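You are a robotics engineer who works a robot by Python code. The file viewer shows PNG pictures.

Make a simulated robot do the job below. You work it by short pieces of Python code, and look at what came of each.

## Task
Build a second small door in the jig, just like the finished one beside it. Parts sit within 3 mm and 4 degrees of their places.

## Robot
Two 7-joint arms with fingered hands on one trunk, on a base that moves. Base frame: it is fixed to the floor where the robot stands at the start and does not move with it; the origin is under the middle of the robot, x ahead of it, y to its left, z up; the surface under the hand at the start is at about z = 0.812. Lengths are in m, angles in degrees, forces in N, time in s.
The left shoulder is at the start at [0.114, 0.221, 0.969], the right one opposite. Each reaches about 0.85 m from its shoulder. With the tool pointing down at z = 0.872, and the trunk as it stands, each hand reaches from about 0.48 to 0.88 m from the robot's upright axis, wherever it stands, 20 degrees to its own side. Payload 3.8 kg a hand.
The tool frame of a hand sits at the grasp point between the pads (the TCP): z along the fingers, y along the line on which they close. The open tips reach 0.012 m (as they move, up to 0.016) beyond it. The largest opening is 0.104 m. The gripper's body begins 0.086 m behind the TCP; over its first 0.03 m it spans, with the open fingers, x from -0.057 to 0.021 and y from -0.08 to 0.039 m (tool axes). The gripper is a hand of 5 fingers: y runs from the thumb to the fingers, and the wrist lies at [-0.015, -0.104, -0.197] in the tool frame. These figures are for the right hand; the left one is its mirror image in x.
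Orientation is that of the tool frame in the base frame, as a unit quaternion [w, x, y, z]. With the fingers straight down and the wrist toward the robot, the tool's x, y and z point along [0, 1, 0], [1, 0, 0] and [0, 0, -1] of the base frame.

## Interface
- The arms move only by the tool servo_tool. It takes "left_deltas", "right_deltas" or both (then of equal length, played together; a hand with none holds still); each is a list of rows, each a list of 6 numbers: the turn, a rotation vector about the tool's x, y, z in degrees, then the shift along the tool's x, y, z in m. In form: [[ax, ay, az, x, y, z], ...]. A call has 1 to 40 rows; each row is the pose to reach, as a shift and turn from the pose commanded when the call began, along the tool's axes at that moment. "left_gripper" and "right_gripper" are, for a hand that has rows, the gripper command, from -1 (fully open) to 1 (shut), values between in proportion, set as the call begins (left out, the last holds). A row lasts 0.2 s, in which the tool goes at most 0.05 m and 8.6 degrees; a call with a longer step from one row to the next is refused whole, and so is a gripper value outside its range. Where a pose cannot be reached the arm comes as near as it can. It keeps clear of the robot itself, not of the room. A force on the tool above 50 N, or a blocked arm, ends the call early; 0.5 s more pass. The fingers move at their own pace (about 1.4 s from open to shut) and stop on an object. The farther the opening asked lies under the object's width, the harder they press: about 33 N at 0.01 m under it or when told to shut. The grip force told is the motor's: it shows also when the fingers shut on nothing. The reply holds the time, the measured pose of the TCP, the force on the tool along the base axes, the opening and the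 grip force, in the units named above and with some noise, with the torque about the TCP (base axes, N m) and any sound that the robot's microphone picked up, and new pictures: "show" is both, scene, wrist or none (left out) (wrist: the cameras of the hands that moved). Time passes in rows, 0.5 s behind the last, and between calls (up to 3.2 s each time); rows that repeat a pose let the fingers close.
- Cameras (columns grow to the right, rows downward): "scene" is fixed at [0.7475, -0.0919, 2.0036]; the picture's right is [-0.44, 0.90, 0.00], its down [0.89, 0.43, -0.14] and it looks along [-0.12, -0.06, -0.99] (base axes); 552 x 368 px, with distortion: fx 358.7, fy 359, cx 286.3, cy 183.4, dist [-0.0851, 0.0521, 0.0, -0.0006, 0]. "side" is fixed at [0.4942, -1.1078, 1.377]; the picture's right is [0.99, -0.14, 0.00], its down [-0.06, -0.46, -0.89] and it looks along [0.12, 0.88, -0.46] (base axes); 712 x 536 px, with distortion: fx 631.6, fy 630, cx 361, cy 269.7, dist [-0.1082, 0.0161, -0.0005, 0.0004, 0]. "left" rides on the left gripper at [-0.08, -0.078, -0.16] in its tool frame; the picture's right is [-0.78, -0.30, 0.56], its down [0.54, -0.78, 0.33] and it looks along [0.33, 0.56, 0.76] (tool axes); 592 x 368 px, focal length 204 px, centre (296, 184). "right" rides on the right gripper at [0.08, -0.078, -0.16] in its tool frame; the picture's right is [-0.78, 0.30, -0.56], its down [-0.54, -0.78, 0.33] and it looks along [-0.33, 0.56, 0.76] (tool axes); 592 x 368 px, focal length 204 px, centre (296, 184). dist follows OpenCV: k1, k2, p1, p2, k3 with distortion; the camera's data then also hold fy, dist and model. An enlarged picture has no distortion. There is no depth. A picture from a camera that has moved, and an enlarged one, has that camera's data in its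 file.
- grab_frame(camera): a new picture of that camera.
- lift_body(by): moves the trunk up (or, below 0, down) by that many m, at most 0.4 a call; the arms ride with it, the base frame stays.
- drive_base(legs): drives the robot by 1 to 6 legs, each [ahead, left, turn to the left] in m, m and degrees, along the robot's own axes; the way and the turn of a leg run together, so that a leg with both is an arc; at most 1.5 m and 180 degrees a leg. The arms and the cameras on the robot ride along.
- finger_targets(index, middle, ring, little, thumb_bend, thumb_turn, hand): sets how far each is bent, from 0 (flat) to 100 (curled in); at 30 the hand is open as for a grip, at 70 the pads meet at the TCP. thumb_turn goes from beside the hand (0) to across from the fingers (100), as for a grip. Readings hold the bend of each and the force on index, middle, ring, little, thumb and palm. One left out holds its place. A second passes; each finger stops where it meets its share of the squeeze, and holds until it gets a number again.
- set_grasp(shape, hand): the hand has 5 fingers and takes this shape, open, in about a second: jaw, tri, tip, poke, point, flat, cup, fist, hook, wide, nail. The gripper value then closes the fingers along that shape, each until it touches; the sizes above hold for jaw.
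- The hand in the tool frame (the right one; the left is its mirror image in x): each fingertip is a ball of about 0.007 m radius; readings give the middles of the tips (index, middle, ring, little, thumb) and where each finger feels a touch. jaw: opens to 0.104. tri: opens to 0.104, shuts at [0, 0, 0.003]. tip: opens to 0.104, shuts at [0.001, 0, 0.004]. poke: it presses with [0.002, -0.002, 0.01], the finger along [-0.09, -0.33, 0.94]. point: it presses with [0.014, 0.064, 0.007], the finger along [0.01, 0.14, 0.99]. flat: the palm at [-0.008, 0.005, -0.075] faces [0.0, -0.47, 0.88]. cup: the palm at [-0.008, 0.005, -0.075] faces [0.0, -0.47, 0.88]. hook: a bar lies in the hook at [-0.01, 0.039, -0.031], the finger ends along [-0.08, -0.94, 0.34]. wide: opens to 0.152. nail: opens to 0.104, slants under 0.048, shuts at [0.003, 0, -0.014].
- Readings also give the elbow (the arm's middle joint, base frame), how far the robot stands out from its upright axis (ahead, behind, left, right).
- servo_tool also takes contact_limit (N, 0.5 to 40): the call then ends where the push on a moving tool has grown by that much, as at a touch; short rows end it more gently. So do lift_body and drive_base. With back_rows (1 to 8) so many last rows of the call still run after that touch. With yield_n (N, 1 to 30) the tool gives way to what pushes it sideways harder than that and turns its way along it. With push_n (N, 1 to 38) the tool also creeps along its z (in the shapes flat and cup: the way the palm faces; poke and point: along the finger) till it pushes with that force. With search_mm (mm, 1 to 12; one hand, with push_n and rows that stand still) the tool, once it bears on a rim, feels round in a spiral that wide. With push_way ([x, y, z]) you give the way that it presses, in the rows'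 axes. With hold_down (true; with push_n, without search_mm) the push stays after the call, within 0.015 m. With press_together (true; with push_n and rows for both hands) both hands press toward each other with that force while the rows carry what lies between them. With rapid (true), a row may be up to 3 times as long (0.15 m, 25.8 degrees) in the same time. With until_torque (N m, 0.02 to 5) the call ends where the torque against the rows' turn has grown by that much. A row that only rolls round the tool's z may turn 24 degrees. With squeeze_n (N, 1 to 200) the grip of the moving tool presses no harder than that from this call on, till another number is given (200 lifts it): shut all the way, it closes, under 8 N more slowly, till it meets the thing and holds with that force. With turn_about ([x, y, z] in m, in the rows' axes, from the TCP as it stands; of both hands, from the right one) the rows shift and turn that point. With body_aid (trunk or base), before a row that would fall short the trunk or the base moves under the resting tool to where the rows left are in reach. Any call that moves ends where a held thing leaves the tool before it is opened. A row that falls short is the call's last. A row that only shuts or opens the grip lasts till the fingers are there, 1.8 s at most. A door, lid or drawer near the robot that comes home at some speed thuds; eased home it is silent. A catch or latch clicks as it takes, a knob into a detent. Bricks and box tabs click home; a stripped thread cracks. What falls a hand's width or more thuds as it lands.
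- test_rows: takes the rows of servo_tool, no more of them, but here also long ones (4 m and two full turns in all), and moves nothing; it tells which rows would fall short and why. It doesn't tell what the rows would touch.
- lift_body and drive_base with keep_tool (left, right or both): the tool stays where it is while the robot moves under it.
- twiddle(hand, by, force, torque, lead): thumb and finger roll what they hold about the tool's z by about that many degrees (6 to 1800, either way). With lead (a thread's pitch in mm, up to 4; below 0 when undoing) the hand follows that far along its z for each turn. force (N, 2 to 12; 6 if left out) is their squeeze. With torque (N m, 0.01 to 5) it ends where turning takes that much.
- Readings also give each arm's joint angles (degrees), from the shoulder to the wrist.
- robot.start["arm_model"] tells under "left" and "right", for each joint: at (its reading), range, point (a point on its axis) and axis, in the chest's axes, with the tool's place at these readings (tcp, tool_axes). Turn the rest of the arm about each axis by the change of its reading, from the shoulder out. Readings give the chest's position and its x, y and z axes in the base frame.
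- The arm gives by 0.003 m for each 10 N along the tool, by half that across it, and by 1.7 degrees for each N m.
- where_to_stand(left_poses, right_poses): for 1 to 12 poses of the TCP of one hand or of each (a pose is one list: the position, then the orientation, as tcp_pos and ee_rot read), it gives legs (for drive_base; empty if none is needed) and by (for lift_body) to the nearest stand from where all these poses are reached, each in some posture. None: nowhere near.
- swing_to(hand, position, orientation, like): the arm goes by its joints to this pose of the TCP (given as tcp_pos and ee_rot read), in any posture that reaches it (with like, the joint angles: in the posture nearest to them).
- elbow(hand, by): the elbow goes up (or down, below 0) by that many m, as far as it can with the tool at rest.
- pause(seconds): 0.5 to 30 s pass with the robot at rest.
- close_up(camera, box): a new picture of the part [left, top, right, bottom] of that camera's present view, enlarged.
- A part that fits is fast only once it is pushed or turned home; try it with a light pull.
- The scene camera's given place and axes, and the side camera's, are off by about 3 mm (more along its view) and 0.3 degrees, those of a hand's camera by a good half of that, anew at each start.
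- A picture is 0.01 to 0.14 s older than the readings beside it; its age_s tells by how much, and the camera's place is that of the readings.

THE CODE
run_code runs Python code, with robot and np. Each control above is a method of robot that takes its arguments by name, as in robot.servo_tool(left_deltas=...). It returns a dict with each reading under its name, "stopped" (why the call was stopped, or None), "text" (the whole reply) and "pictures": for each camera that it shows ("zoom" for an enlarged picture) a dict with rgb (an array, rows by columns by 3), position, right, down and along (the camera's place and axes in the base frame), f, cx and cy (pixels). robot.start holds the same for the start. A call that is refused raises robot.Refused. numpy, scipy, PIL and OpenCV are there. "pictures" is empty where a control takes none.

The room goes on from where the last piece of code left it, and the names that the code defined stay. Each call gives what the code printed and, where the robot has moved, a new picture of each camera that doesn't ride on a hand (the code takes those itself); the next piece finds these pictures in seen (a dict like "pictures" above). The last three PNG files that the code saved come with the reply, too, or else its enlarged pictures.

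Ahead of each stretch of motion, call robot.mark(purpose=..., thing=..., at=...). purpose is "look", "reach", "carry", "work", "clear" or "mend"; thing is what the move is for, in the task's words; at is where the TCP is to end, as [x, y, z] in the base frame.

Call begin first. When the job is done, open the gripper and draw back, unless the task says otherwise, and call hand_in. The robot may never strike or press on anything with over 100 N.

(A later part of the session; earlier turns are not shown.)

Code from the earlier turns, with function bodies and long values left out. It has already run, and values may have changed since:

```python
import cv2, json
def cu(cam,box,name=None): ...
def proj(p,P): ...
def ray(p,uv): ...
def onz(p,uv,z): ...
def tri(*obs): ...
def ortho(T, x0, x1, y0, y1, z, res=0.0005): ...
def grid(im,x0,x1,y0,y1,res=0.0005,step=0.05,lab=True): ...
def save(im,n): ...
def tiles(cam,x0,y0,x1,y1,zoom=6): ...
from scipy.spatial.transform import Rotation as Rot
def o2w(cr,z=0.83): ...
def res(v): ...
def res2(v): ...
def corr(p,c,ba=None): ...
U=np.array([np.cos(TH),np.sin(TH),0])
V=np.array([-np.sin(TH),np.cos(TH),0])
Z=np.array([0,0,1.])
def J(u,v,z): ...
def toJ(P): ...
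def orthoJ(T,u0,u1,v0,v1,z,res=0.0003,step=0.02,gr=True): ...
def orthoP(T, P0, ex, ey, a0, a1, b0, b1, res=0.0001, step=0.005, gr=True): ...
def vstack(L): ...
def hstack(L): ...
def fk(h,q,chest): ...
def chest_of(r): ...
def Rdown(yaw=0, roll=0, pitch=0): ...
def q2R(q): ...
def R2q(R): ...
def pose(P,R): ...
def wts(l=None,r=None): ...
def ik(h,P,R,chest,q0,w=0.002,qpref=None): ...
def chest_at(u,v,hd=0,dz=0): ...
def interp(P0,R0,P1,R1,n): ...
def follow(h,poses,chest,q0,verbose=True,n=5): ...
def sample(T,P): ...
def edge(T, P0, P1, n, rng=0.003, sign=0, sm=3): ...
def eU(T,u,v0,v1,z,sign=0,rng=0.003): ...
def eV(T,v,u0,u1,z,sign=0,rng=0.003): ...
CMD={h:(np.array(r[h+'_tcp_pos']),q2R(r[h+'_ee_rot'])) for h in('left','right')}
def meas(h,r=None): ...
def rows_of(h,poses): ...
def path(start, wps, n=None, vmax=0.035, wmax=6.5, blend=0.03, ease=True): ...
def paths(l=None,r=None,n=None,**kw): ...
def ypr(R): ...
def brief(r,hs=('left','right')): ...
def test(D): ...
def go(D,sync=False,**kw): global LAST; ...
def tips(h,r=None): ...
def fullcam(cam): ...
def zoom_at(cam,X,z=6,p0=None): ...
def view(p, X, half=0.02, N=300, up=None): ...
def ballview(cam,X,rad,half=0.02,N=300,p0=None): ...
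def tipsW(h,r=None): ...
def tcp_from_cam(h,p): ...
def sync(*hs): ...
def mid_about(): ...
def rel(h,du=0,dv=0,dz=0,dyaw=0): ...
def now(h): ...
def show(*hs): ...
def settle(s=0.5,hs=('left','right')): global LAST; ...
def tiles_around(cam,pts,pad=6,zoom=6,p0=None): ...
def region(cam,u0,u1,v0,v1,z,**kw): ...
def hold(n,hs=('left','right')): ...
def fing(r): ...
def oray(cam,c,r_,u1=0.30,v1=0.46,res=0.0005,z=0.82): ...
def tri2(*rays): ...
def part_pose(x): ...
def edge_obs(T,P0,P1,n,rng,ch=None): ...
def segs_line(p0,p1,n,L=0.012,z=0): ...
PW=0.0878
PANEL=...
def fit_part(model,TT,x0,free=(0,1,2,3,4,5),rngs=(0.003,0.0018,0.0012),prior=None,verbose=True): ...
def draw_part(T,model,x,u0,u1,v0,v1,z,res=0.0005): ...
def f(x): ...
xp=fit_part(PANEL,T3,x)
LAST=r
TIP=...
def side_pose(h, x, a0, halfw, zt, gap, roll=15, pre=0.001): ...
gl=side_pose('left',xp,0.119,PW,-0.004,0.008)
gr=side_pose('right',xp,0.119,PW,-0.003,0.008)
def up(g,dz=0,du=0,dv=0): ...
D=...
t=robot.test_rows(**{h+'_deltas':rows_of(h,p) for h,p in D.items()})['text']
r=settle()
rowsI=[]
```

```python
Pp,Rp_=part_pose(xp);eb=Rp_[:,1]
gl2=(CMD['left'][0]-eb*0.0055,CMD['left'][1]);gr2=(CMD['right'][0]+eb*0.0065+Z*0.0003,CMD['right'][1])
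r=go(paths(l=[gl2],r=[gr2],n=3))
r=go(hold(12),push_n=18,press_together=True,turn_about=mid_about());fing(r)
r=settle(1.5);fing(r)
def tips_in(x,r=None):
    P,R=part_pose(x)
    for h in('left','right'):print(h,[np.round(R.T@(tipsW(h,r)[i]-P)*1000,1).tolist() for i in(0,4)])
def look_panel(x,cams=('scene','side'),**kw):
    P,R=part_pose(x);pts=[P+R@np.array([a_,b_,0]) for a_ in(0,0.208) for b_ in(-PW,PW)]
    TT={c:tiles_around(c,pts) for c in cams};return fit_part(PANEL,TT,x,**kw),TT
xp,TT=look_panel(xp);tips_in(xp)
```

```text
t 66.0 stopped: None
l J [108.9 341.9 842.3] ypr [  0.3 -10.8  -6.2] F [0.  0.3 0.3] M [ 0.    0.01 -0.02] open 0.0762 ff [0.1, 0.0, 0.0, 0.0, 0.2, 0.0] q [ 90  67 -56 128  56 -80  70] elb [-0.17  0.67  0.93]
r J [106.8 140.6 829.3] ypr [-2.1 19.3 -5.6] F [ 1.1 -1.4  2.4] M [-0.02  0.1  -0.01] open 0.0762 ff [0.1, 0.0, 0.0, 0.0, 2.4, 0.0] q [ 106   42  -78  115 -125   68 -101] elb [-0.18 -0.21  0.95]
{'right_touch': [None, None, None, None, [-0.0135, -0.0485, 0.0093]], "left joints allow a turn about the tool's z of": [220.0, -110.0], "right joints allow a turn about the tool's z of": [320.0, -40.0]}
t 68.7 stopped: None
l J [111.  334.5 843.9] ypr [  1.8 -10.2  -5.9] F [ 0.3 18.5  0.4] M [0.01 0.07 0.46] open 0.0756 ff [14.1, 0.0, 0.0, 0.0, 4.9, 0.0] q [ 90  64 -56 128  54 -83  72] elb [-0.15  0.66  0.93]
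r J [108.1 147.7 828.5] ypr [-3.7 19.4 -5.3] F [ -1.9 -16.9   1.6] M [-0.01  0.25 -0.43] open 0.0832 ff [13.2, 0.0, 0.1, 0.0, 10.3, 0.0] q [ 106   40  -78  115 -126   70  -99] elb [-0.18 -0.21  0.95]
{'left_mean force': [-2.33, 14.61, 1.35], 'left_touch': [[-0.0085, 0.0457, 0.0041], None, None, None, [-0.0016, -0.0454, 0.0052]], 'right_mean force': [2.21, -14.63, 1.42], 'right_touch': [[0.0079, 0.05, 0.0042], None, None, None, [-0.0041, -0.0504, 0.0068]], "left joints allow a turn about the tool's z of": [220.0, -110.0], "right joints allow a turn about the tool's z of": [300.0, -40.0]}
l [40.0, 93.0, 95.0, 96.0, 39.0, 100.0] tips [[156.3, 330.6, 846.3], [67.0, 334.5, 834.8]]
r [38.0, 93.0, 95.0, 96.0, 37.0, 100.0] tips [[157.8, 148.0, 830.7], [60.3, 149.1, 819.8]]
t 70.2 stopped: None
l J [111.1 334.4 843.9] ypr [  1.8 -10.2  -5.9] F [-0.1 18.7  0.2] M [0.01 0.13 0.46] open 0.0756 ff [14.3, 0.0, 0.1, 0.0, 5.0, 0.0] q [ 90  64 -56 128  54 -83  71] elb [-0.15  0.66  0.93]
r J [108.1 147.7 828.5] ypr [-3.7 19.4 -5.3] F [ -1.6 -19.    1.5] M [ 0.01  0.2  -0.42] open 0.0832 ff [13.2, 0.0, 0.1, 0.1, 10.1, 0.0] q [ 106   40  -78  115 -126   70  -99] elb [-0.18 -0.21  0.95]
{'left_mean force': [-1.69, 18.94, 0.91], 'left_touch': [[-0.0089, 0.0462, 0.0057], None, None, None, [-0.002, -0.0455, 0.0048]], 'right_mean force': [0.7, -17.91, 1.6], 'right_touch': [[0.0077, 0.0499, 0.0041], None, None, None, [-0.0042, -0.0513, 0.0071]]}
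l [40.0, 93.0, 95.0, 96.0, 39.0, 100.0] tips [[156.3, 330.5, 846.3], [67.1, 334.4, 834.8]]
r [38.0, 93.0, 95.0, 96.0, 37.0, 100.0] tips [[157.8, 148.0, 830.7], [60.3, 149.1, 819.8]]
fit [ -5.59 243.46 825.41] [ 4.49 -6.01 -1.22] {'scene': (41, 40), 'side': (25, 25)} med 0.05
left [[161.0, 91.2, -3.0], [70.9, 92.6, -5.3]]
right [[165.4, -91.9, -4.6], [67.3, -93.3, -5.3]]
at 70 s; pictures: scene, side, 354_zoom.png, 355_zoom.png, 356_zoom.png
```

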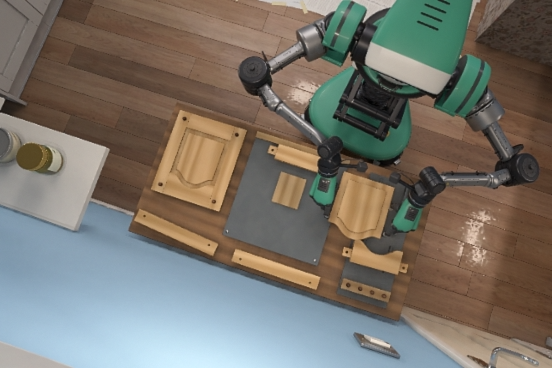

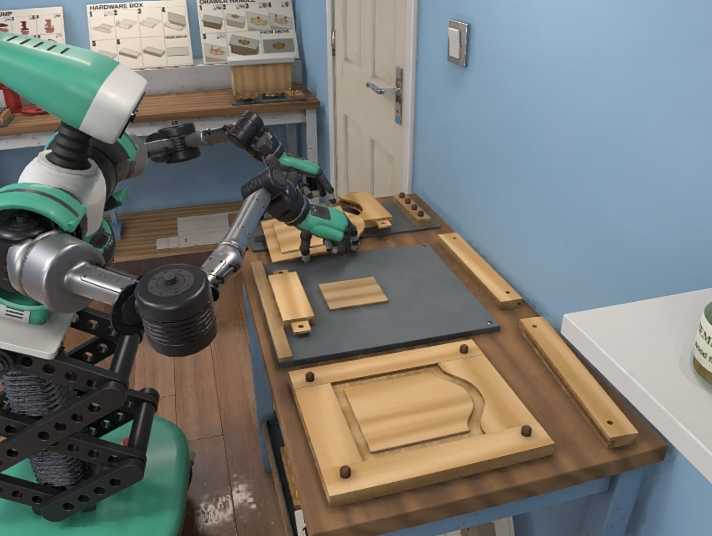

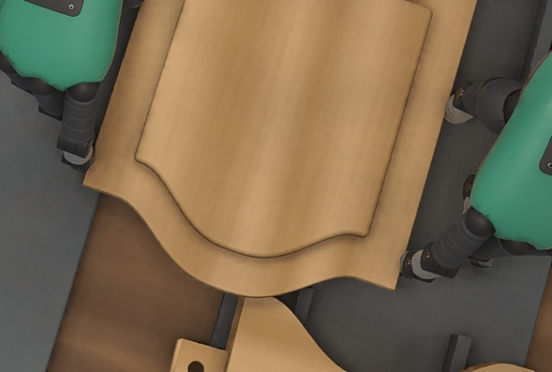

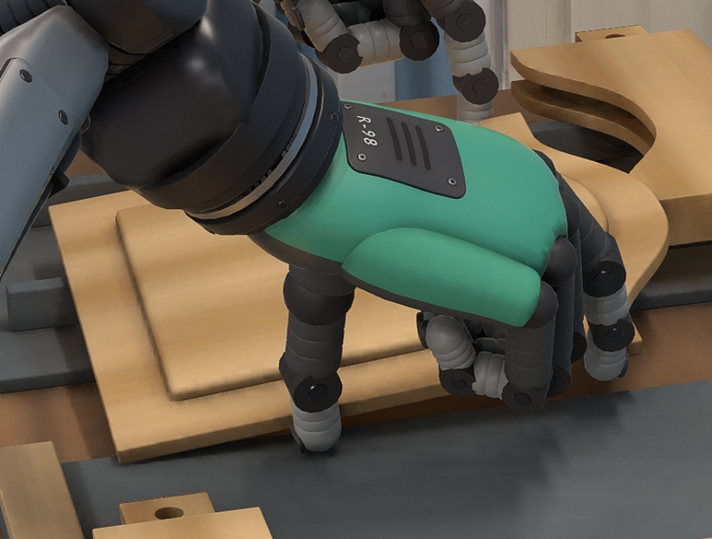

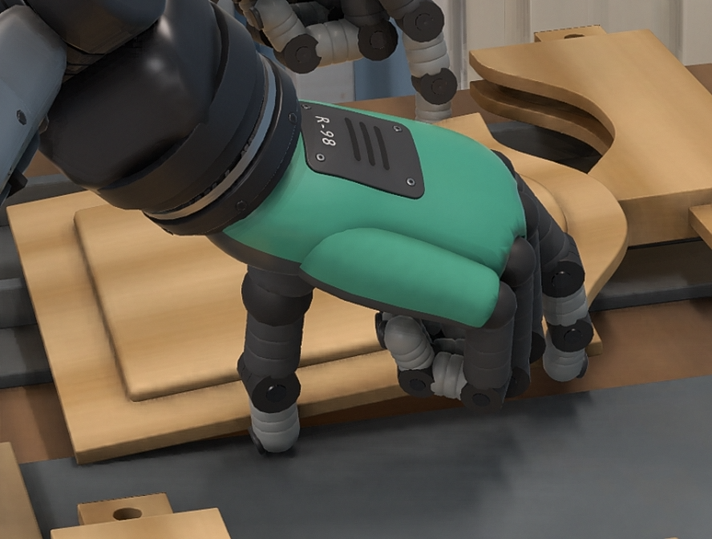

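```python
def carry_rows(x0,x1,n,via=()):
    # rigid motion of the held part from pose x0 to x1; rows about the middle point, in each hand's axes
    P0,R0=part_pose(x0);c=(CMD['left'][0]+CMD['right'][0])/2;cl=R0.T@(c-P0)
    wps=[]
    for x in list(via)+[x1]:
        P,R=part_pose(x);wps.append((P+R@cl,R))
    ps=path((c,R0),wps,n=n,blend=0.01)
    rows={};fin={}
    for h in('left','right'):
        Ph,Rh=CMD[h]
        rows[h+'_deltas']=[[float(v_) for v_ in np.concatenate([Rh.T@np.degrees(Rot.from_matrix(R@R0.T).as_rotvec()),Rh.T@(P-c)])] for P,R in ps]
        P,R=ps[-1];fin[h]=(P+R@R0.T@(Ph-c),R@R0.T@Rh)
    return rows,fin
CMD['left']=meas('left');CMD['right']=meas('right')
x1=np.array([-0.004,0.2435,0.859,0,0,0])
rows,fin=carry_rows(xp,x1,14)
try: print(robot.test_rows(**rows,turn_about=mid_about())['text'])
except Exception as e: print('ERR',e)
for h in fin: print(h,[np.round(fin[h][0]+fin[h][1]@np.array(LAST[h+'_fingertips'][i]),3) for i in(0,4)])
```

```text
every row is in reach
left fingertips at the last pose, as now bent (base frame): [[0.613, 0.186, 0.855], [0.56, 0.203, 0.901], [0.553, 0.219, 0.905], [0.549, 0.231, 0.909], [0.524, 0.177, 0.853]]
right fingertips at the last pose, as now bent (base frame): [[0.639, 0.021, 0.857], [0.589, -0.009, 0.902], [0.587, -0.027, 0.905], [0.588, -0.039, 0.909], [0.542, 0.003, 0.855]]
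left [array([0.613, 0.194, 0.856]), array([0.523, 0.183, 0.854])]
right [array([0.642, 0.013, 0.854]), array([ 0.545, -0.002,  0.854])]
at 70 s; pictures: scene, side
```

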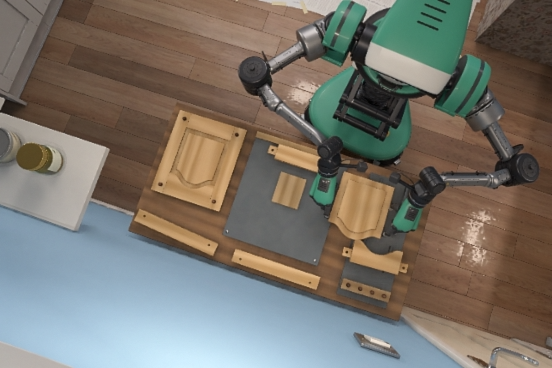

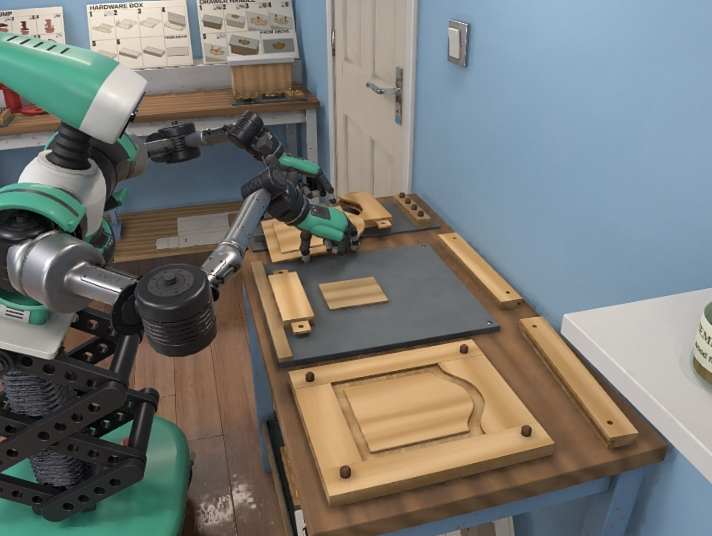

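```python
def blank(): save(np.zeros((8,8,3),np.uint8),'z.png')
robot.mark(purpose='carry',thing='panel',at=[float(x) for x in fin['left'][0]])
r=robot.servo_tool(**rows,turn_about=mid_about(),push_n=18,press_together=True);LAST=r;brief(r);fing(r)
xp,TT=look_panel(x1,rngs=(0.005,0.003,0.0015,0.0012));tips_in(xp)
c=corr(cu('side',[238,180,378,285],'c.png'),'D')
```

```text
t 73.7 stopped: stopped in row 14 (left hand): the held thing left the tool; the commanded pose is now the measured one
l J [112.5 338.3 856.4] ypr [  4.5 -14.1   0.1] F [ 0.1 -0.4  1.6] M [-0.   -0.02  0.01] open 0.0733 ff [0.2, 0.0, 0.0, 0.0, 0.1, 0.0] q [ 91  64 -53 123  62 -84  71] elb [-0.15  0.66  0.93]
r J [112.7 149.2 856.6] ypr [-4.8 14.4  0.3] F [0.7 0.2 0.4] M [0.   0.   0.01] open 0.0868 ff [0.0, 0.0, 0.0, 0.0, 0.1, 0.0] q [ 111   34  -77  107 -117   77 -105] elb [-0.16 -0.18  0.97]
{"left joints allow a turn about the tool's z of": [220.0, -120.0], "right joints allow a turn about the tool's z of": [130.0, -40.0], 'stopped in row 14 (left hand)': 'the held thing left the tool; the commanded pose is now the measured one'}
l [43.0, 93.0, 95.0, 96.0, 41.0, 99.0] tips [[154.0, 330.0, 855.0], [66.6, 333.1, 853.7]]
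r [36.0, 93.0, 95.0, 96.0, 39.0, 99.0] tips [[165.5, 157.3, 857.8], [64.9, 154.0, 853.7]]
fit [ -0.78 247.61 825.03] [ 6.19 -5.36 -0.45] {'scene': (20, 18), 'side': (23, 19)} med 0.12
left [[155.8, 85.6, 6.3], [68.7, 88.2, 12.9]]
right [[169.8, -85.8, 26.6], [69.2, -89.8, 32.3]]
at 74 s; pictures: scene, side, c.png
```

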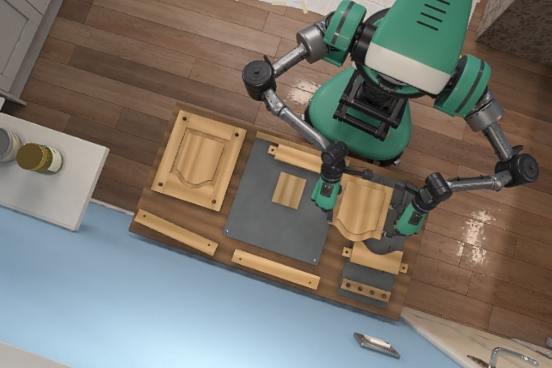

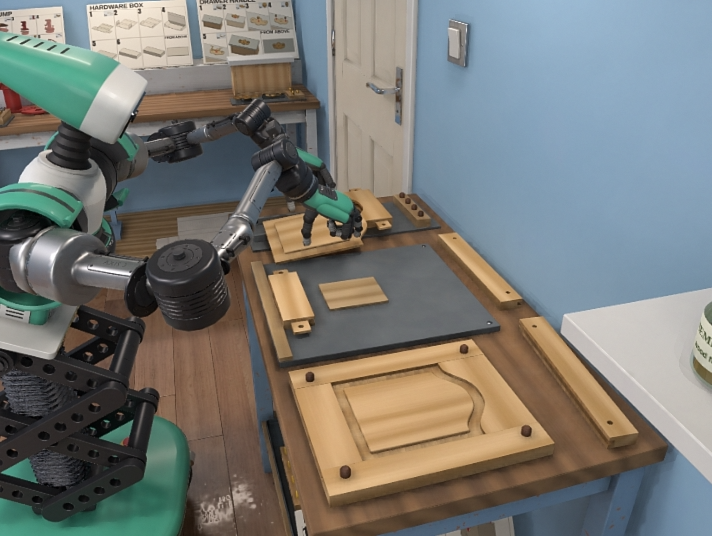

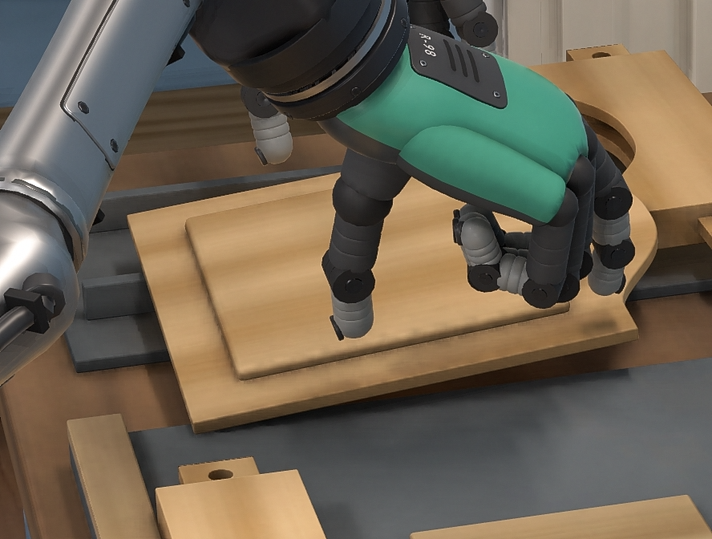

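```python
print(LAST['left_fingertips'],LAST['right_fingertips'])
xp,TT=look_panel(xp,rngs=(0.003,0.0018,0.0012))
P,R=part_pose(xp)
for nm,m in dict(nl=(0,PW),nr=(0,-PW),fl=(.178,PW),fr=(.178,-PW),apex=(.208,0)).items():print(nm,np.round(toJ(P+R@np.array([*m,0]))*1000,1))
T3={c_:region(c_,-0.05,0.30,0.12,0.46,0.83) for c_ in('scene','side')}
save(hstack([draw_part(T3[c_],PANEL,xp,-0.05,0.29,0.12,0.46,0.83) for c_ in T3]),'a.png')
Ph,Rh=meas('right')
def on_tool_x(p,uv,x):
    o,d=ray(p,uv);t=((Ph+Rh[:,0]*x-o)@Rh[:,0])/(d@Rh[:,0]);return np.round(Rh.T@(o+t*d-Ph)*1000,1)
print('little PIP',on_tool_x(c,(541,295),-0.047),'little DIP',on_tool_x(c,(487,278),-0.045),'ring PIP',on_tool_x(c,(565,291),-0.033),'thumb knob',on_tool_x(c,(353,286),-0.005),'index knob',on_tool_x(c,(617,252),0.003))
z=0.8415
for k,T in T3.items(): print(k,'rail far',eU(T,0.2675,0.385,0.405,z,-1,0.005),eU(T,0.2692,0.26,0.28,z,-1,0.005),'ends',eV(T,0.4125,0.20,0.22,z,-1,0.005),eV(T,0.2528,0.21,0.225,z,1,0.005))
```

```text
[[-0.0109, 0.0408, 0.0041], [0.009, -0.0037, -0.0476], [0.0251, -0.0069, -0.0547], [0.036, -0.0088, -0.0624], [-0.001, -0.0461, 0.0031]] [[0.0123, 0.052, 0.0016], [-0.0086, -0.0048, -0.0469], [-0.0247, -0.008, -0.0557], [-0.0358, -0.0079, -0.0624], [0.0, -0.048, 0.0033]]
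fit [ -0.83 247.72 824.67] [ 6.48 -5.72 -0.53] {'scene': (21, 17), 'side': (29, 24)} med 0.08
nl [ -0.5 335.  834.6]
nr [ -1.1 160.5 814.7]
fl [176.6 332.3 852.2]
fr [176.  157.8 832.3]
apex [206.1 244.6 845.2]
little PIP [-47.   13.7 -39.6] little DIP [-45.   -6.2 -48.1] ring PIP [-33.   25.6 -29.1] thumb knob [ -5.  -50.3 -16.9] index knob [  3.   52.9 -16.7]
scene rail far 265.99 271.12 ends 413.63 253.44
side rail far 269.99 270.53 ends 417.3 249.32
at 74 s; pictures: a.png
```

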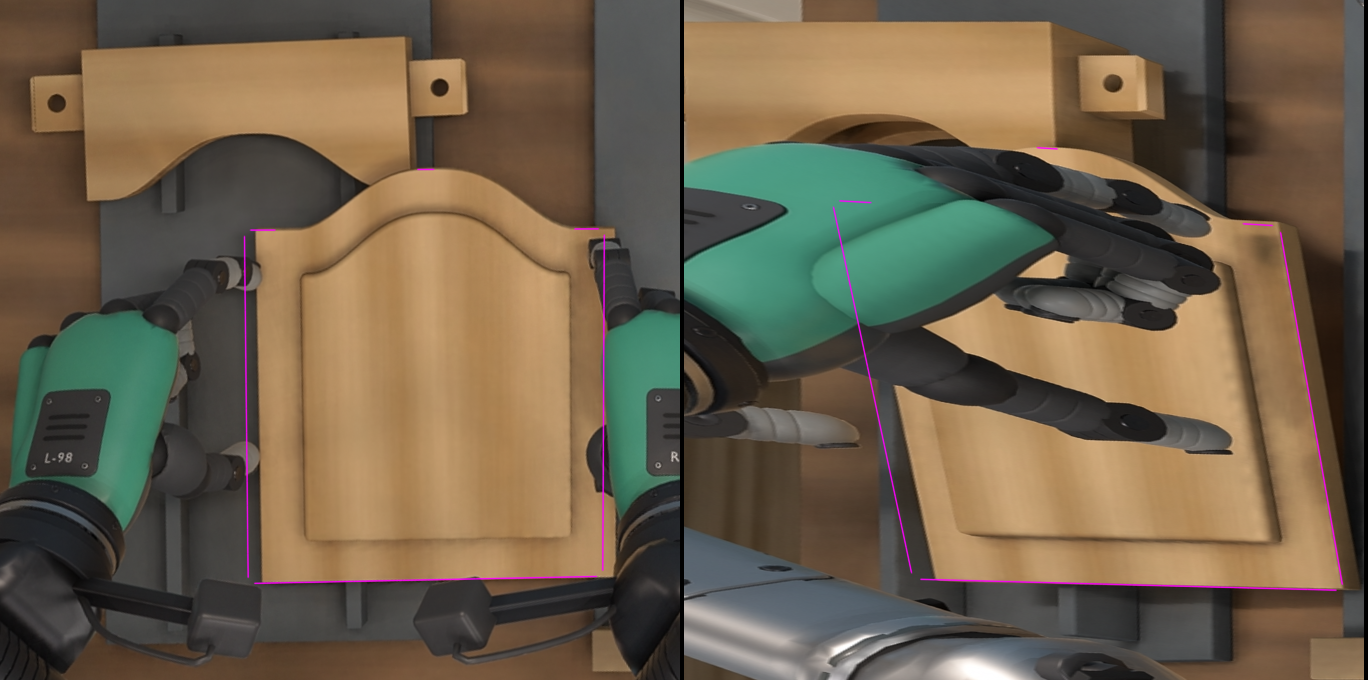

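```python
xp=fit_part(PANEL,T3,[-0.001,0.2425,0.8257,4.6,-5.7,-0.4])
P,R=part_pose(xp)
for nm,m in dict(nl=(0,PW),nr=(0,-PW),fl=(.178,PW),fr=(.178,-PW),apex=(.208,0)).items():print(nm,np.round(toJ(P+R@np.array([*m,0]))*1000,1))
save(hstack([draw_part(T3[c_],PANEL,xp,-0.05,0.29,0.12,0.46,0.83) for c_ in T3]),'a.png')
# side view of the finger, seen along the hand's y, from the other hand's camera and the scene camera
l=cu('left',[400,0,592,150],'b.png')
```

```text
fit [ -0.76 241.24 825.22] [ 4.63 -5.61 -0.27] {'scene': (33, 32), 'side': (37, 35)} med 0.05
nl [ -0.7 328.7 832.3]
nr [ -0.8 153.7 818.1]
fl [176.5 327.2 849.7]
fr [176.3 152.2 835.5]
apex [206.2 239.4 845.5]
at 74 s; pictures: a.png, b.png
```

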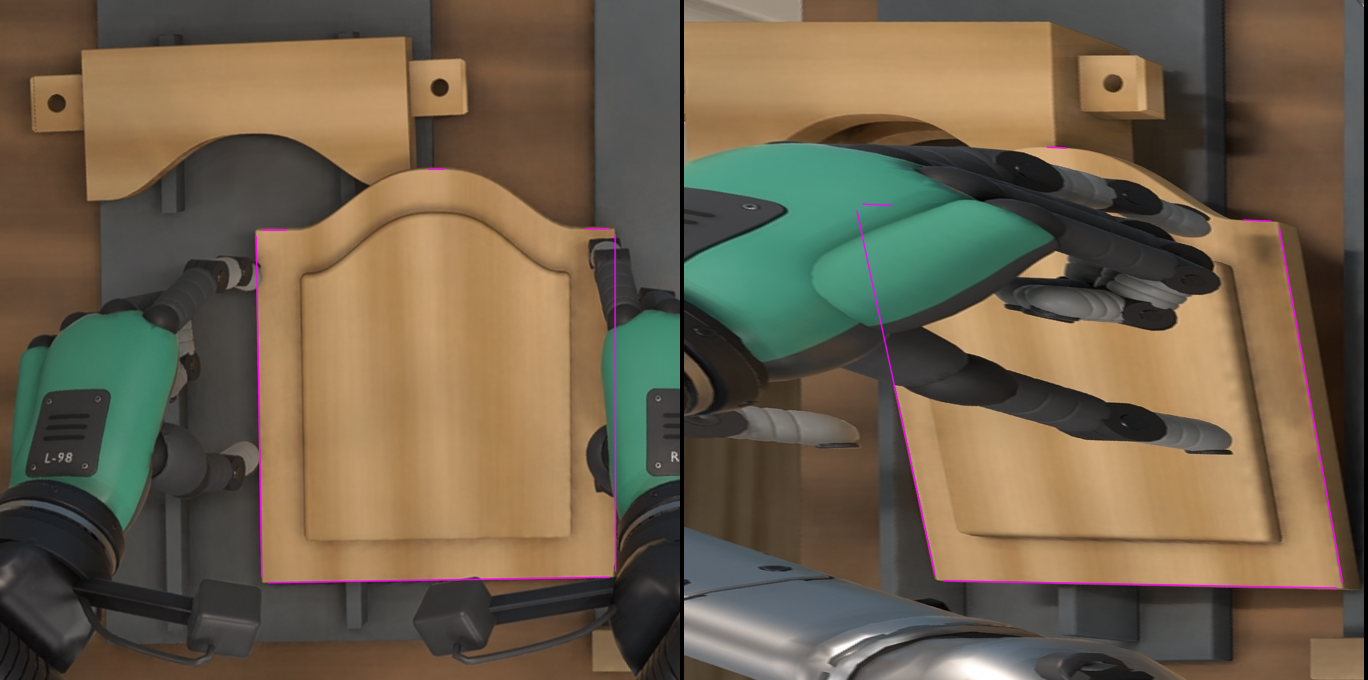

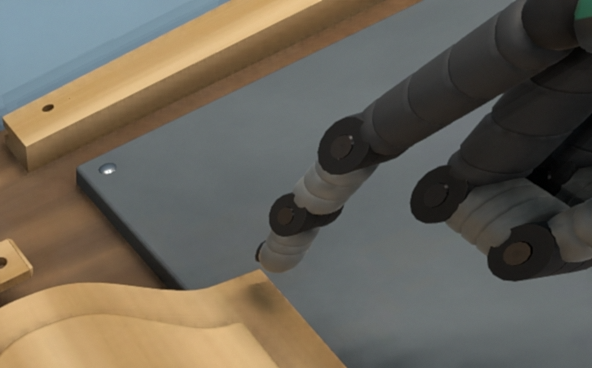

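```python
robot.mark(purpose='mend',thing='panel',at=[float(x) for x in J(0.085,0.335,0.83)])
r=robot.finger_targets(index=32,thumb_bend=32,thumb_turn=97,hand='left')
r=robot.finger_targets(index=32,thumb_bend=32,thumb_turn=97,hand='right');LAST=r
brief(r)
for h in('left','right'):print(r[h+'_bend'],r[h+'_fingertips'])
```

```text
t 75.9 stopped: None
l J [112.4 338.8 856.3] ypr [  4.3 -14.1   0.1] F [-0.9  0.9 -0.2] M [ 0.01 -0.01 -0.02] open 0.0974 ff [0.0, 0.1, 0.0, 0.0, 0.1, 0.1] q [ 91  64 -53 123  63 -84  70] elb [-0.15  0.66  0.93]
r J [113.7 147.9 855.3] ypr [-4.5 14.5  0.4] F [ 0.2 -0.3  0.3] M [-0.01  0.02  0.02] open 0.0988 ff [0.1, 0.0, 0.0, 0.0, 0.0, 0.0] q [ 111   34  -77  107 -117   77 -106] elb [-0.16 -0.18  0.97]
{'left_mean force': [-0.04, -0.06, 0.05], 'right_mean force': [-0.11, 0.15, -0.15]}
[32.0, 93.0, 95.0, 96.0, 35.0, 95.0] [[-0.0054, 0.0551, 0.0037], [0.009, -0.0037, -0.0476], [0.0251, -0.0069, -0.0547], [0.036, -0.0088, -0.0624], [-0.0036, -0.0584, 0.0021]]
[32.0, 93.0, 95.0, 96.0, 33.0, 95.0] [[0.0065, 0.056, 0.0037], [-0.0086, -0.0048, -0.0469], [-0.0247, -0.008, -0.0557], [-0.0358, -0.0079, -0.0624], [0.0036, -0.0582, 0.0028]]
at 76 s; pictures: scene, side
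```

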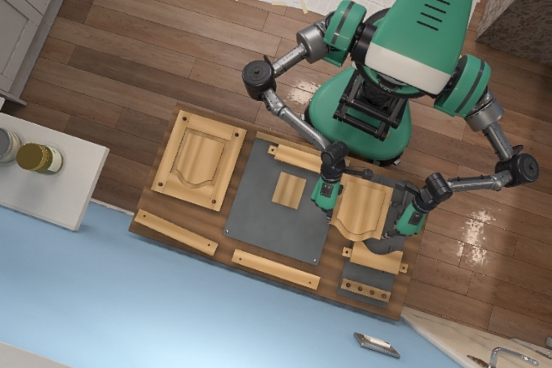

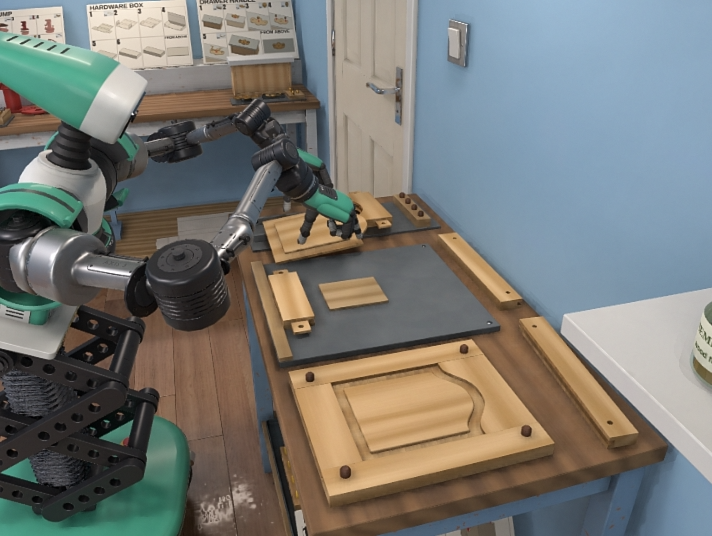

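```python
TIP={'left':(np.array([-0.006,0.0556,0.0037]),np.array([-0.0036,-0.0583,0.0025])),'right':(np.array([0.0063,0.0556,0.0037]),np.array([0.0036,-0.0583,0.0025]))}
def from_tips(h,pi,pt,roll):
    pi=J(*(np.array(pi)/1000));pt=J(*(np.array(pt)/1000));sg=1 if h=='left' else -1;ti,tt=TIP[h]
    e=(pi-pt)/np.linalg.norm(pi-pt);zz=-sg*np.sin(np.radians(roll))*V-np.cos(np.radians(roll))*Z
    zz-=e*(zz@e);zz/=np.linalg.norm(zz);A=np.column_stack([np.cross(e,zz),e,zz])
    et=(ti-tt)/np.linalg.norm(ti-tt);z2=np.array([0,0,1.]);z2-=et*(z2@et);z2/=np.linalg.norm(z2);Bm=np.column_stack([np.cross(et,z2),et,z2])
    Rh=A@Bm.T;return (pi+pt)/2-Rh@((ti+tt)/2),Rh
CMD['left']=meas('left');CMD['right']=meas('right')
L1=from_tips('left',(141,331.5,832.2),(27.6,333.5,821),33)
R1=from_tips('right',(155,148.0,822.3),(41.3,143.0,822.3),33)
Lw=from_tips('left',(152,346,852),(38,346,848),22);Rw=from_tips('right',(162,135,850),(48,135,850),22)
D=paths(l=[Lw,up(L1,0,0,0.012),L1],r=[Rw,up(R1,0,0,-0.012),R1],n=14,blend=0.008)
for h in D:D[h]+=[D[h][-1]]
# check the later poses too
L4=from_tips('left',(141,329,850),(27,329,850),35);R4=from_tips('right',(155,152,850),(41,152,850),35)
Dt={'left':D['left']+[L4,up(L4,0,0.035,-0.241),up(L4,-0.027,0.035,-0.241)],'right':D['right']+[R4,up(R4,0,0.035,-0.241),up(R4,-0.027,0.035,-0.241)]}
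t=robot.test_rows(**{h+'_deltas':rows_of(h,p) for h,p in Dt.items()})['text'];print(t)
for h in('left','right'):
    q=follow(h,[('in',*D[h][-1]),('up',*Dt[h][-3]),('put',*Dt[h][-1])],chest_of(LAST),LAST[h+'_joint angles'])
```

```text
every row is in reach
left fingertips at the last pose, as now bent (base frame): [[0.665, -0.05, 0.824], [0.6, -0.018, 0.857], [0.595, -0.001, 0.855], [0.591, 0.011, 0.854], [0.553, -0.065, 0.825]]
right fingertips at the last pose, as now bent (base frame): [[0.703, -0.22, 0.824], [0.648, -0.268, 0.858], [0.647, -0.286, 0.855], [0.648, -0.299, 0.855], [0.59, -0.236, 0.825]]
l in err 0.0/0.0 [ 77  85 -54 134  64 -45  76] elbow [-0.24  0.71  0.96] sw 0.299
l up err 0.0/0.0 [ 81  82 -51 131  74 -53  73] elbow [-0.23  0.71  0.95] sw 0.314
l put err 0.0/0.0 [ 92  32 -68 110  43 -70  96] elbow [-0.07  0.53  0.89] sw 0.407
r in err 0.0/0.0 [  99   48  -73  113 -112   54 -110] elbow [-0.21 -0.23  0.93] sw 0.392
r up err 0.0/0.0 [ 100   47  -72  114 -112   57 -105] elbow [-0.21 -0.23  0.94] sw 0.388
r put err 0.0/0.0 [  92   67  -64   93  -79   52 -155] elbow [-0.29 -0.28  0.93] sw 0.471
at 76 s; pictures: scene, side
```

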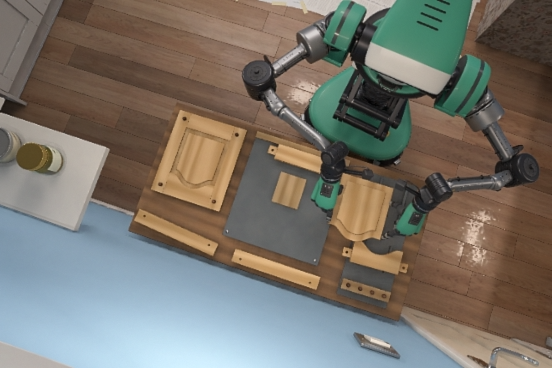

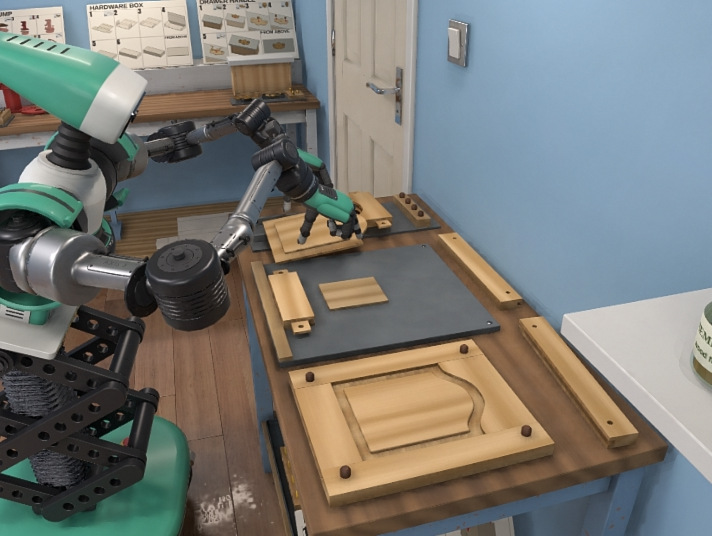

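```python
robot.mark(purpose='mend',thing='panel',at=[float(x) for x in L1[0]])
r=go(D);fing(r)
r=settle();fing(r)
xp,TT=look_panel(xp);tips_in(xp)
c=corr(cu('side',[238,190,378,295],'c.png'),'D')
l=robot.grab_frame(camera='left')['pictures']['left'];rr=robot.grab_frame(camera='right')['pictures']['right']
save(cv2.resize(np.hstack([l['rgb'],rr['rgb']]),None,fx=1.3,fy=1.3),'a.png')
```

```text
t 79.4 stopped: None
l J [ 85.1 336.8 827.4] ypr [ -3.4 -32.8  -6.7] F [-0.8  0.  -0.2] M [ 0.04 -0.01 -0.04] open 0.0962 ff [0.1, 0.0, 0.0, 0.0, 0.8, 0.1] q [ 75  85 -52 134  64 -46  75] elb [-0.24  0.71  0.95]
r J [ 99.2 140.8 821.8] ypr [ 1.  33.   0.1] F [-0.  -0.2  0.1] M [0.03 0.01 0.  ] open 0.0994 ff [0.3, 0.1, 0.0, 0.0, 0.1, 0.0] q [  98   48  -73  113 -113   55 -110] elb [-0.21 -0.23  0.93]
{'left_touch': [None, None, None, None, [-0.0118, -0.0565, -0.0026]], "left joints allow a turn about the tool's z of": [20.0, -110.0], "right joints allow a turn about the tool's z of": [340.0, -30.0]}
l [32.0, 93.0, 95.0, 96.0, 36.0, 97.0] tips [[140.0, 330.5, 832.6], [28.4, 330.5, 823.4]]
r [32.0, 93.0, 95.0, 96.0, 33.0, 95.0] tips [[155.0, 149.3, 822.1], [40.9, 144.2, 821.5]]
t 79.9 stopped: None
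l J [ 85.1 336.9 827.3] ypr [ -3.4 -32.8  -6.7] F [ 1.1  1.6 -0.4] M [ 0.01 -0.04 -0.07] open 0.0891 ff [0.0, 0.0, 0.0, 0.1, 1.3, 0.0] q [ 75  85 -52 134  64 -46  75] elb [-0.24  0.71  0.96]
r J [ 99.3 140.5 821.7] ypr [ 1.  33.   0.1] F [-0.1 -0.8  0.9] M [0.01 0.05 0.02] open 0.0994 ff [0.8, 0.1, 0.0, 0.0, 0.5, 0.0] q [  98   48  -73  113 -113   55 -110] elb [-0.21 -0.23  0.93]
{'left_mean force': [-0.65, 0.89, -0.85], 'left_touch': [None, None, None, None, [-0.0136, -0.0491, -0.0027]], 'right_mean force': [0.05, -0.62, 0.33], 'right_touch': [[0.0125, 0.055, 0.0002], None, None, None, [0.0096, -0.0582, 0.0065]]}
l [32.0, 93.0, 95.0, 96.0, 37.0, 95.0] tips [[140.0, 330.5, 832.6], [35.8, 327.5, 823.5]]
r [32.0, 93.0, 95.0, 96.0, 33.0, 95.0] tips [[155.2, 149.0, 822.0], [41.1, 143.9, 821.4]]
fit [ -0.6  239.49 825.72] [ 4.84 -6.01  0.15] {'scene': (45, 45), 'side': (19, 19)} med 0.06
left [[140.4, 90.3, -15.6], [35.8, 87.3, -13.4]]
right [[154.7, -91.6, -12.3], [41.2, -95.9, -0.5]]
at 80 s; pictures: scene, side, c.png, a.png
```

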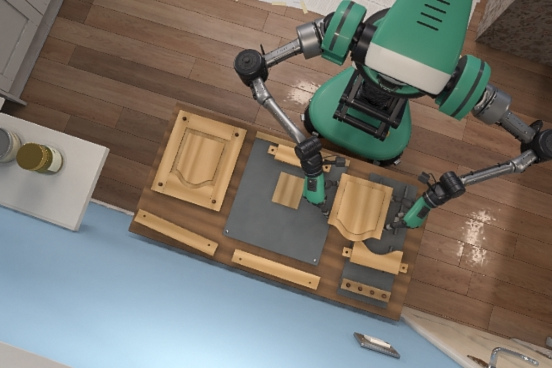

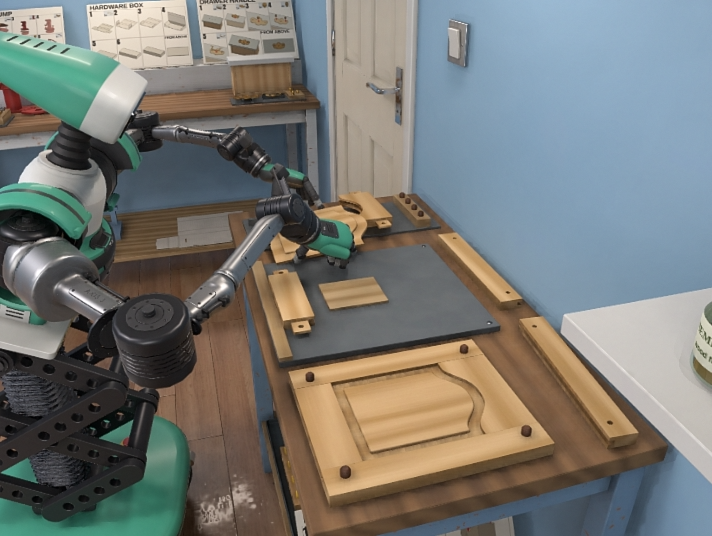

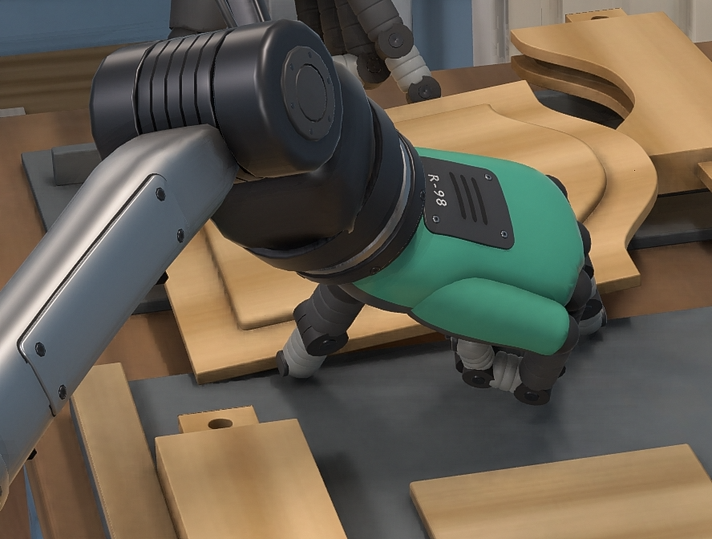

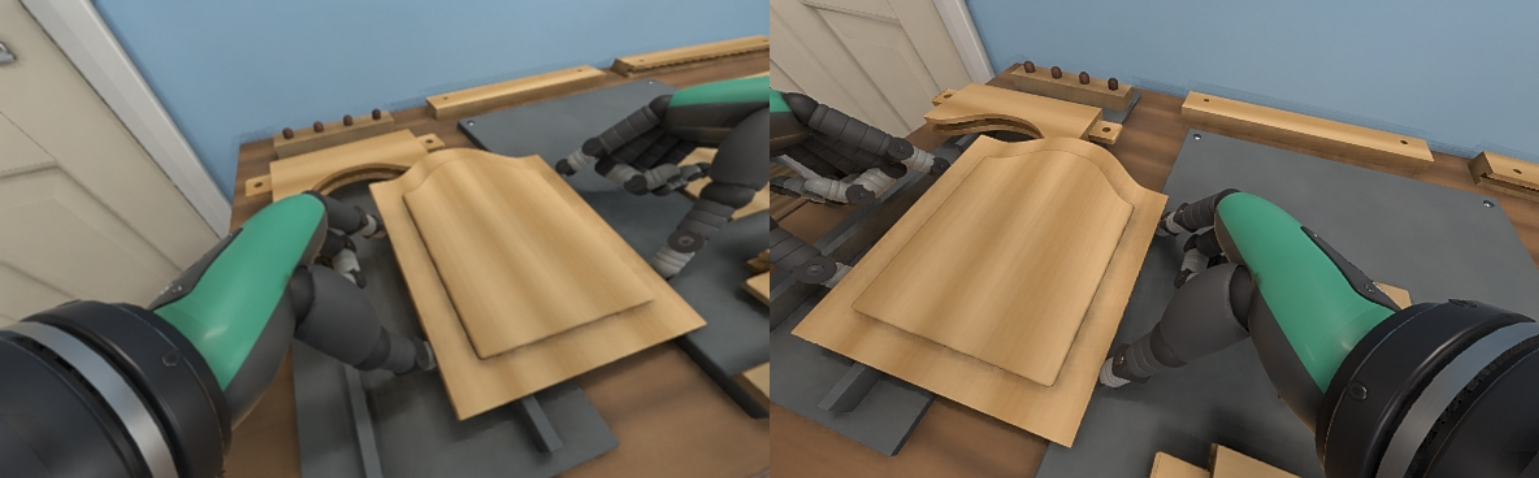

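```python
L2=from_tips('left',(141,330.0,833),(27.6,333.5,821),33)
R2=from_tips('right',(155,149.0,836.5),(42,139.0,822.6),33)
Rm=from_tips('right',(155,148.5,824),(41.5,139.0,822.6),33)
r=go(paths(l=[L2],r=[Rm,R2],n=7,blend=0.002));fing(r)
x2=np.array(xp);x2[3]-=4.2;x2[2]+=0.003;x2[4]-=0.8
c=corr(cu('side',[238,190,378,295],'c.png'),'D')
xp,TT=look_panel(x2,rngs=(0.005,0.003,0.0018,0.0012));tips_in(xp)
save(hstack([draw_part(TT[c_],PANEL,xp,-0.05,0.25,0.12,0.36,0.83) for c_ in TT]),'a.png')
```

```text
t 81.2 stopped: stopped in row 4 (right hand): the held thing left the tool; the commanded pose is now the measured one
l J [ 85.6 336.7 827.9] ypr [ -3.3 -32.8  -6.7] F [-0.7 -0.2 -0.1] M [ 0.01 -0.01 -0.03] open 0.0909 ff [0.2, 0.1, 0.0, 0.1, 0.1, 0.0] q [ 75  85 -52 134  64 -46  75] elb [-0.24  0.71  0.95]
r J [ 97.8 138.9 823.2] ypr [ 3.2 33.  -0.4] F [-0.4 -0.1  0.4] M [ 0.01  0.01 -0.02] open 0.1024 ff [0.2, 0.1, 0.1, 0.0, 0.0, 0.0] q [  98   48  -72  113 -111   54 -113] elb [-0.21 -0.23  0.92]
{"left joints allow a turn about the tool's z of": [20.0, -110.0], "right joints allow a turn about the tool's z of": [340.0, -30.0], 'stopped in row 4 (right hand)': 'the held thing left the tool; the commanded pose is now the measured one'}
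l [31.0, 93.0, 95.0, 96.0, 36.0, 95.0] tips [[141.0, 330.0, 833.2], [35.7, 329.7, 822.6]]
r [31.0, 93.0, 95.0, 96.0, 34.0, 95.0] tips [[156.4, 148.5, 825.6], [39.3, 140.9, 824.0]]
fit [ -1.59 236.55 825.1 ] [ 4.51 -6.12  1.76] {'scene': (45, 45), 'side': (19, 19)} med 0.05
left [[145.0, 88.7, -14.5], [39.3, 91.3, -13.9]]
right [[154.7, -93.2, -9.0], [38.0, -96.8, 2.3]]
at 81 s; pictures: scene, side, c.png, a.png
```

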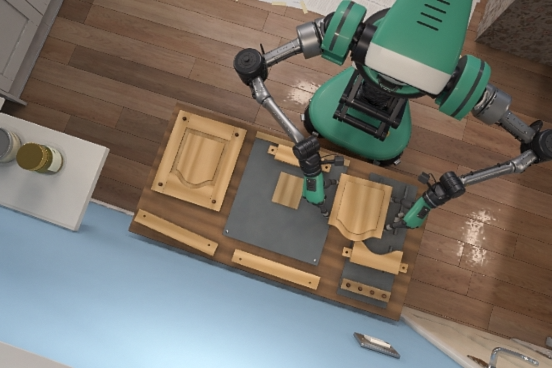

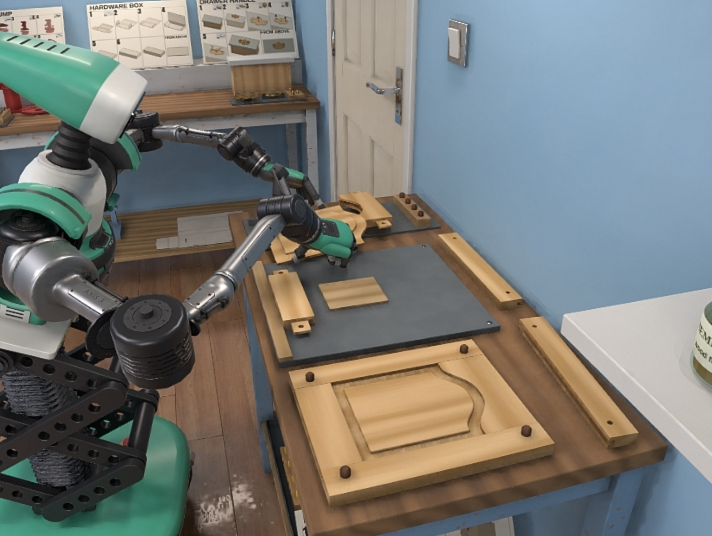

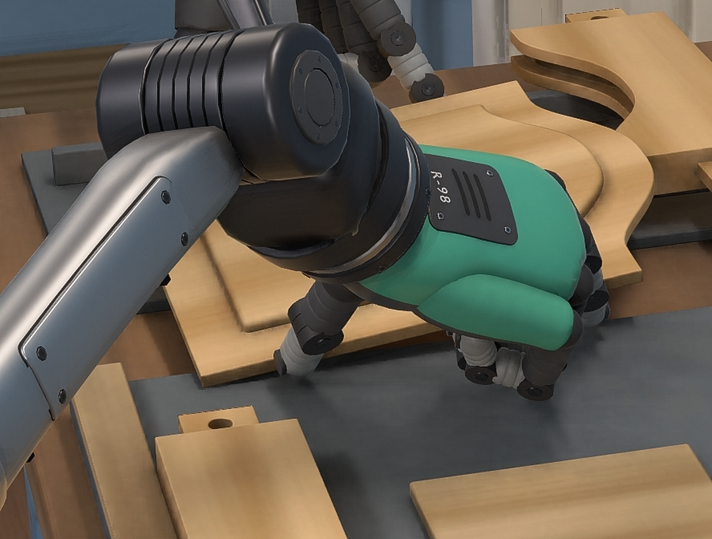

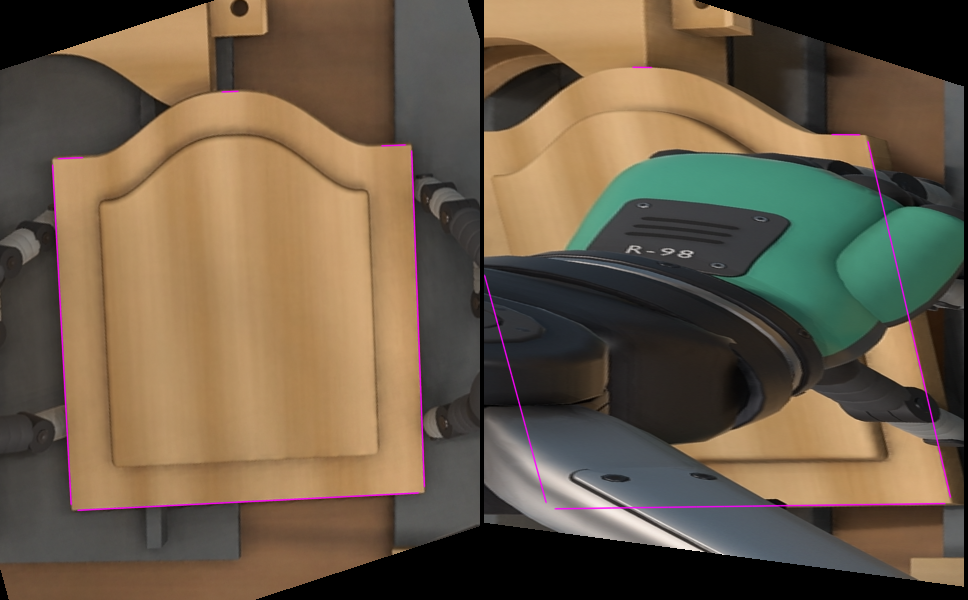

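```python
def tips_now(h):
    r=LAST;return np.array(r[h+'_fingertips'][0]),np.array(r[h+'_fingertips'][4])
CMD['left']=meas('left');CMD['right']=meas('right')
TIP['left']=(np.array([-0.006,0.0556,0.0037]),np.array([-0.006,-0.0505,0.0025]))
print(LAST['left_fingertips'],LAST['right_fingertips'])
L2=from_tips('left',(141.5,328.3,833.2),(35.7,328.5,822.6),33)
Ra=from_tips('right',(156,149.0,822.6),(42,139.5,822.8),33)
Rb=from_tips('right',(156,153.5,822.6),(42,139.5,822.8),33)
Rc=from_tips('right',(156,153.5,837),(43,139.5,822.8),33)
Dr=path(CMD['right'],[Ra],n=2)+path(Ra,[Rb],n=3)+[Rb]+path(Rb,[Rc],n=6)
Dl=path(CMD['left'],[L2],n=5)+[L2]*7
r=go({'left':Dl,'right':Dr});fing(r)
x2=np.array(xp);x2[3]-=4.2;x2[2]+=0.003;x2[4]-=0.8
c=corr(cu('side',[238,190,378,295],'c.png'),'D')
xp,TT=look_panel(x2,rngs=(0.005,0.003,0.0018,0.0012));tips_in(xp)
save(hstack([draw_part(TT[c_],PANEL,xp,-0.05,0.25,0.12,0.36,0.83) for c_ in TT]),'a.png')
```

```text
[[-0.0059, 0.0556, 0.004], [0.009, -0.0037, -0.0476], [0.0251, -0.0069, -0.0547], [0.036, -0.0088, -0.0624], [-0.0054, -0.0502, 0.004]] [[0.0066, 0.059, 0.0018], [-0.0086, -0.0048, -0.0469], [-0.0247, -0.008, -0.0557], [-0.0358, -0.0079, -0.0624], [0.0049, -0.0583, 0.0018]]
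t 84.1 stopped: None
l J [ 85.8 335.4 826.5] ypr [ -4.2 -32.9  -7.9] F [-0.4  1.8  1.1] M [-0.01 -0.05  0.05] open 0.1048 ff [1.3, 0.0, 0.1, 0.0, 1.2, 0.1] q [ 75  85 -52 134  62 -45  76] elb [-0.24  0.71  0.95]
r J [101.9 140.5 830.2] ypr [ 9.7 32.9 -8.2] F [ 0.2 -2.1 -0.8] M [ 0.06  0.06 -0.13] open 0.1049 ff [2.5, 0.1, 0.1, 0.1, 0.0, 0.1] q [  96   50  -72  115 -114   49 -115] elb [-0.22 -0.24  0.92]
{'left_touch': [[-0.0169, 0.0618, -0.0135], None, None, None, [-0.0147, -0.0527, -0.0029]], 'right_touch': [[0.0118, 0.06, -0.0032], None, None, None, None], "left joints allow a turn about the tool's z of": [20.0, -110.0], "right joints allow a turn about the tool's z of": [350.0, -30.0]}
l [25.0, 93.0, 95.0, 96.0, 37.0, 100.0] tips [[150.5, 328.1, 839.7], [31.5, 328.3, 823.4]]
r [29.0, 93.0, 95.0, 96.0, 34.0, 97.0] tips [[161.9, 152.0, 840.2], [43.6, 140.3, 824.4]]
numpy/_core/fromnumeric.py:3860: RuntimeWarning: Mean of empty slice.
  return _methods._mean(a, axis=axis, dtype=dtype,
numpy/_core/_methods.py:144: RuntimeWarning: invalid value encountered in scalar divide
  ret = ret.dtype.type(ret / rcount)
fit [-1397.61   208.07   546.35] [  1.47 -11.32   1.35] {'scene': (0, 0), 'side': (0, 0)} med nan
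left [[1577.8, 86.7, -19.2], [1457.9, 89.6, -11.8]]
right [[1585.3, -89.6, -16.0], [1466.0, -98.6, -8.0]]
at 84 s; pictures: scene, side, c.png, a.png
```

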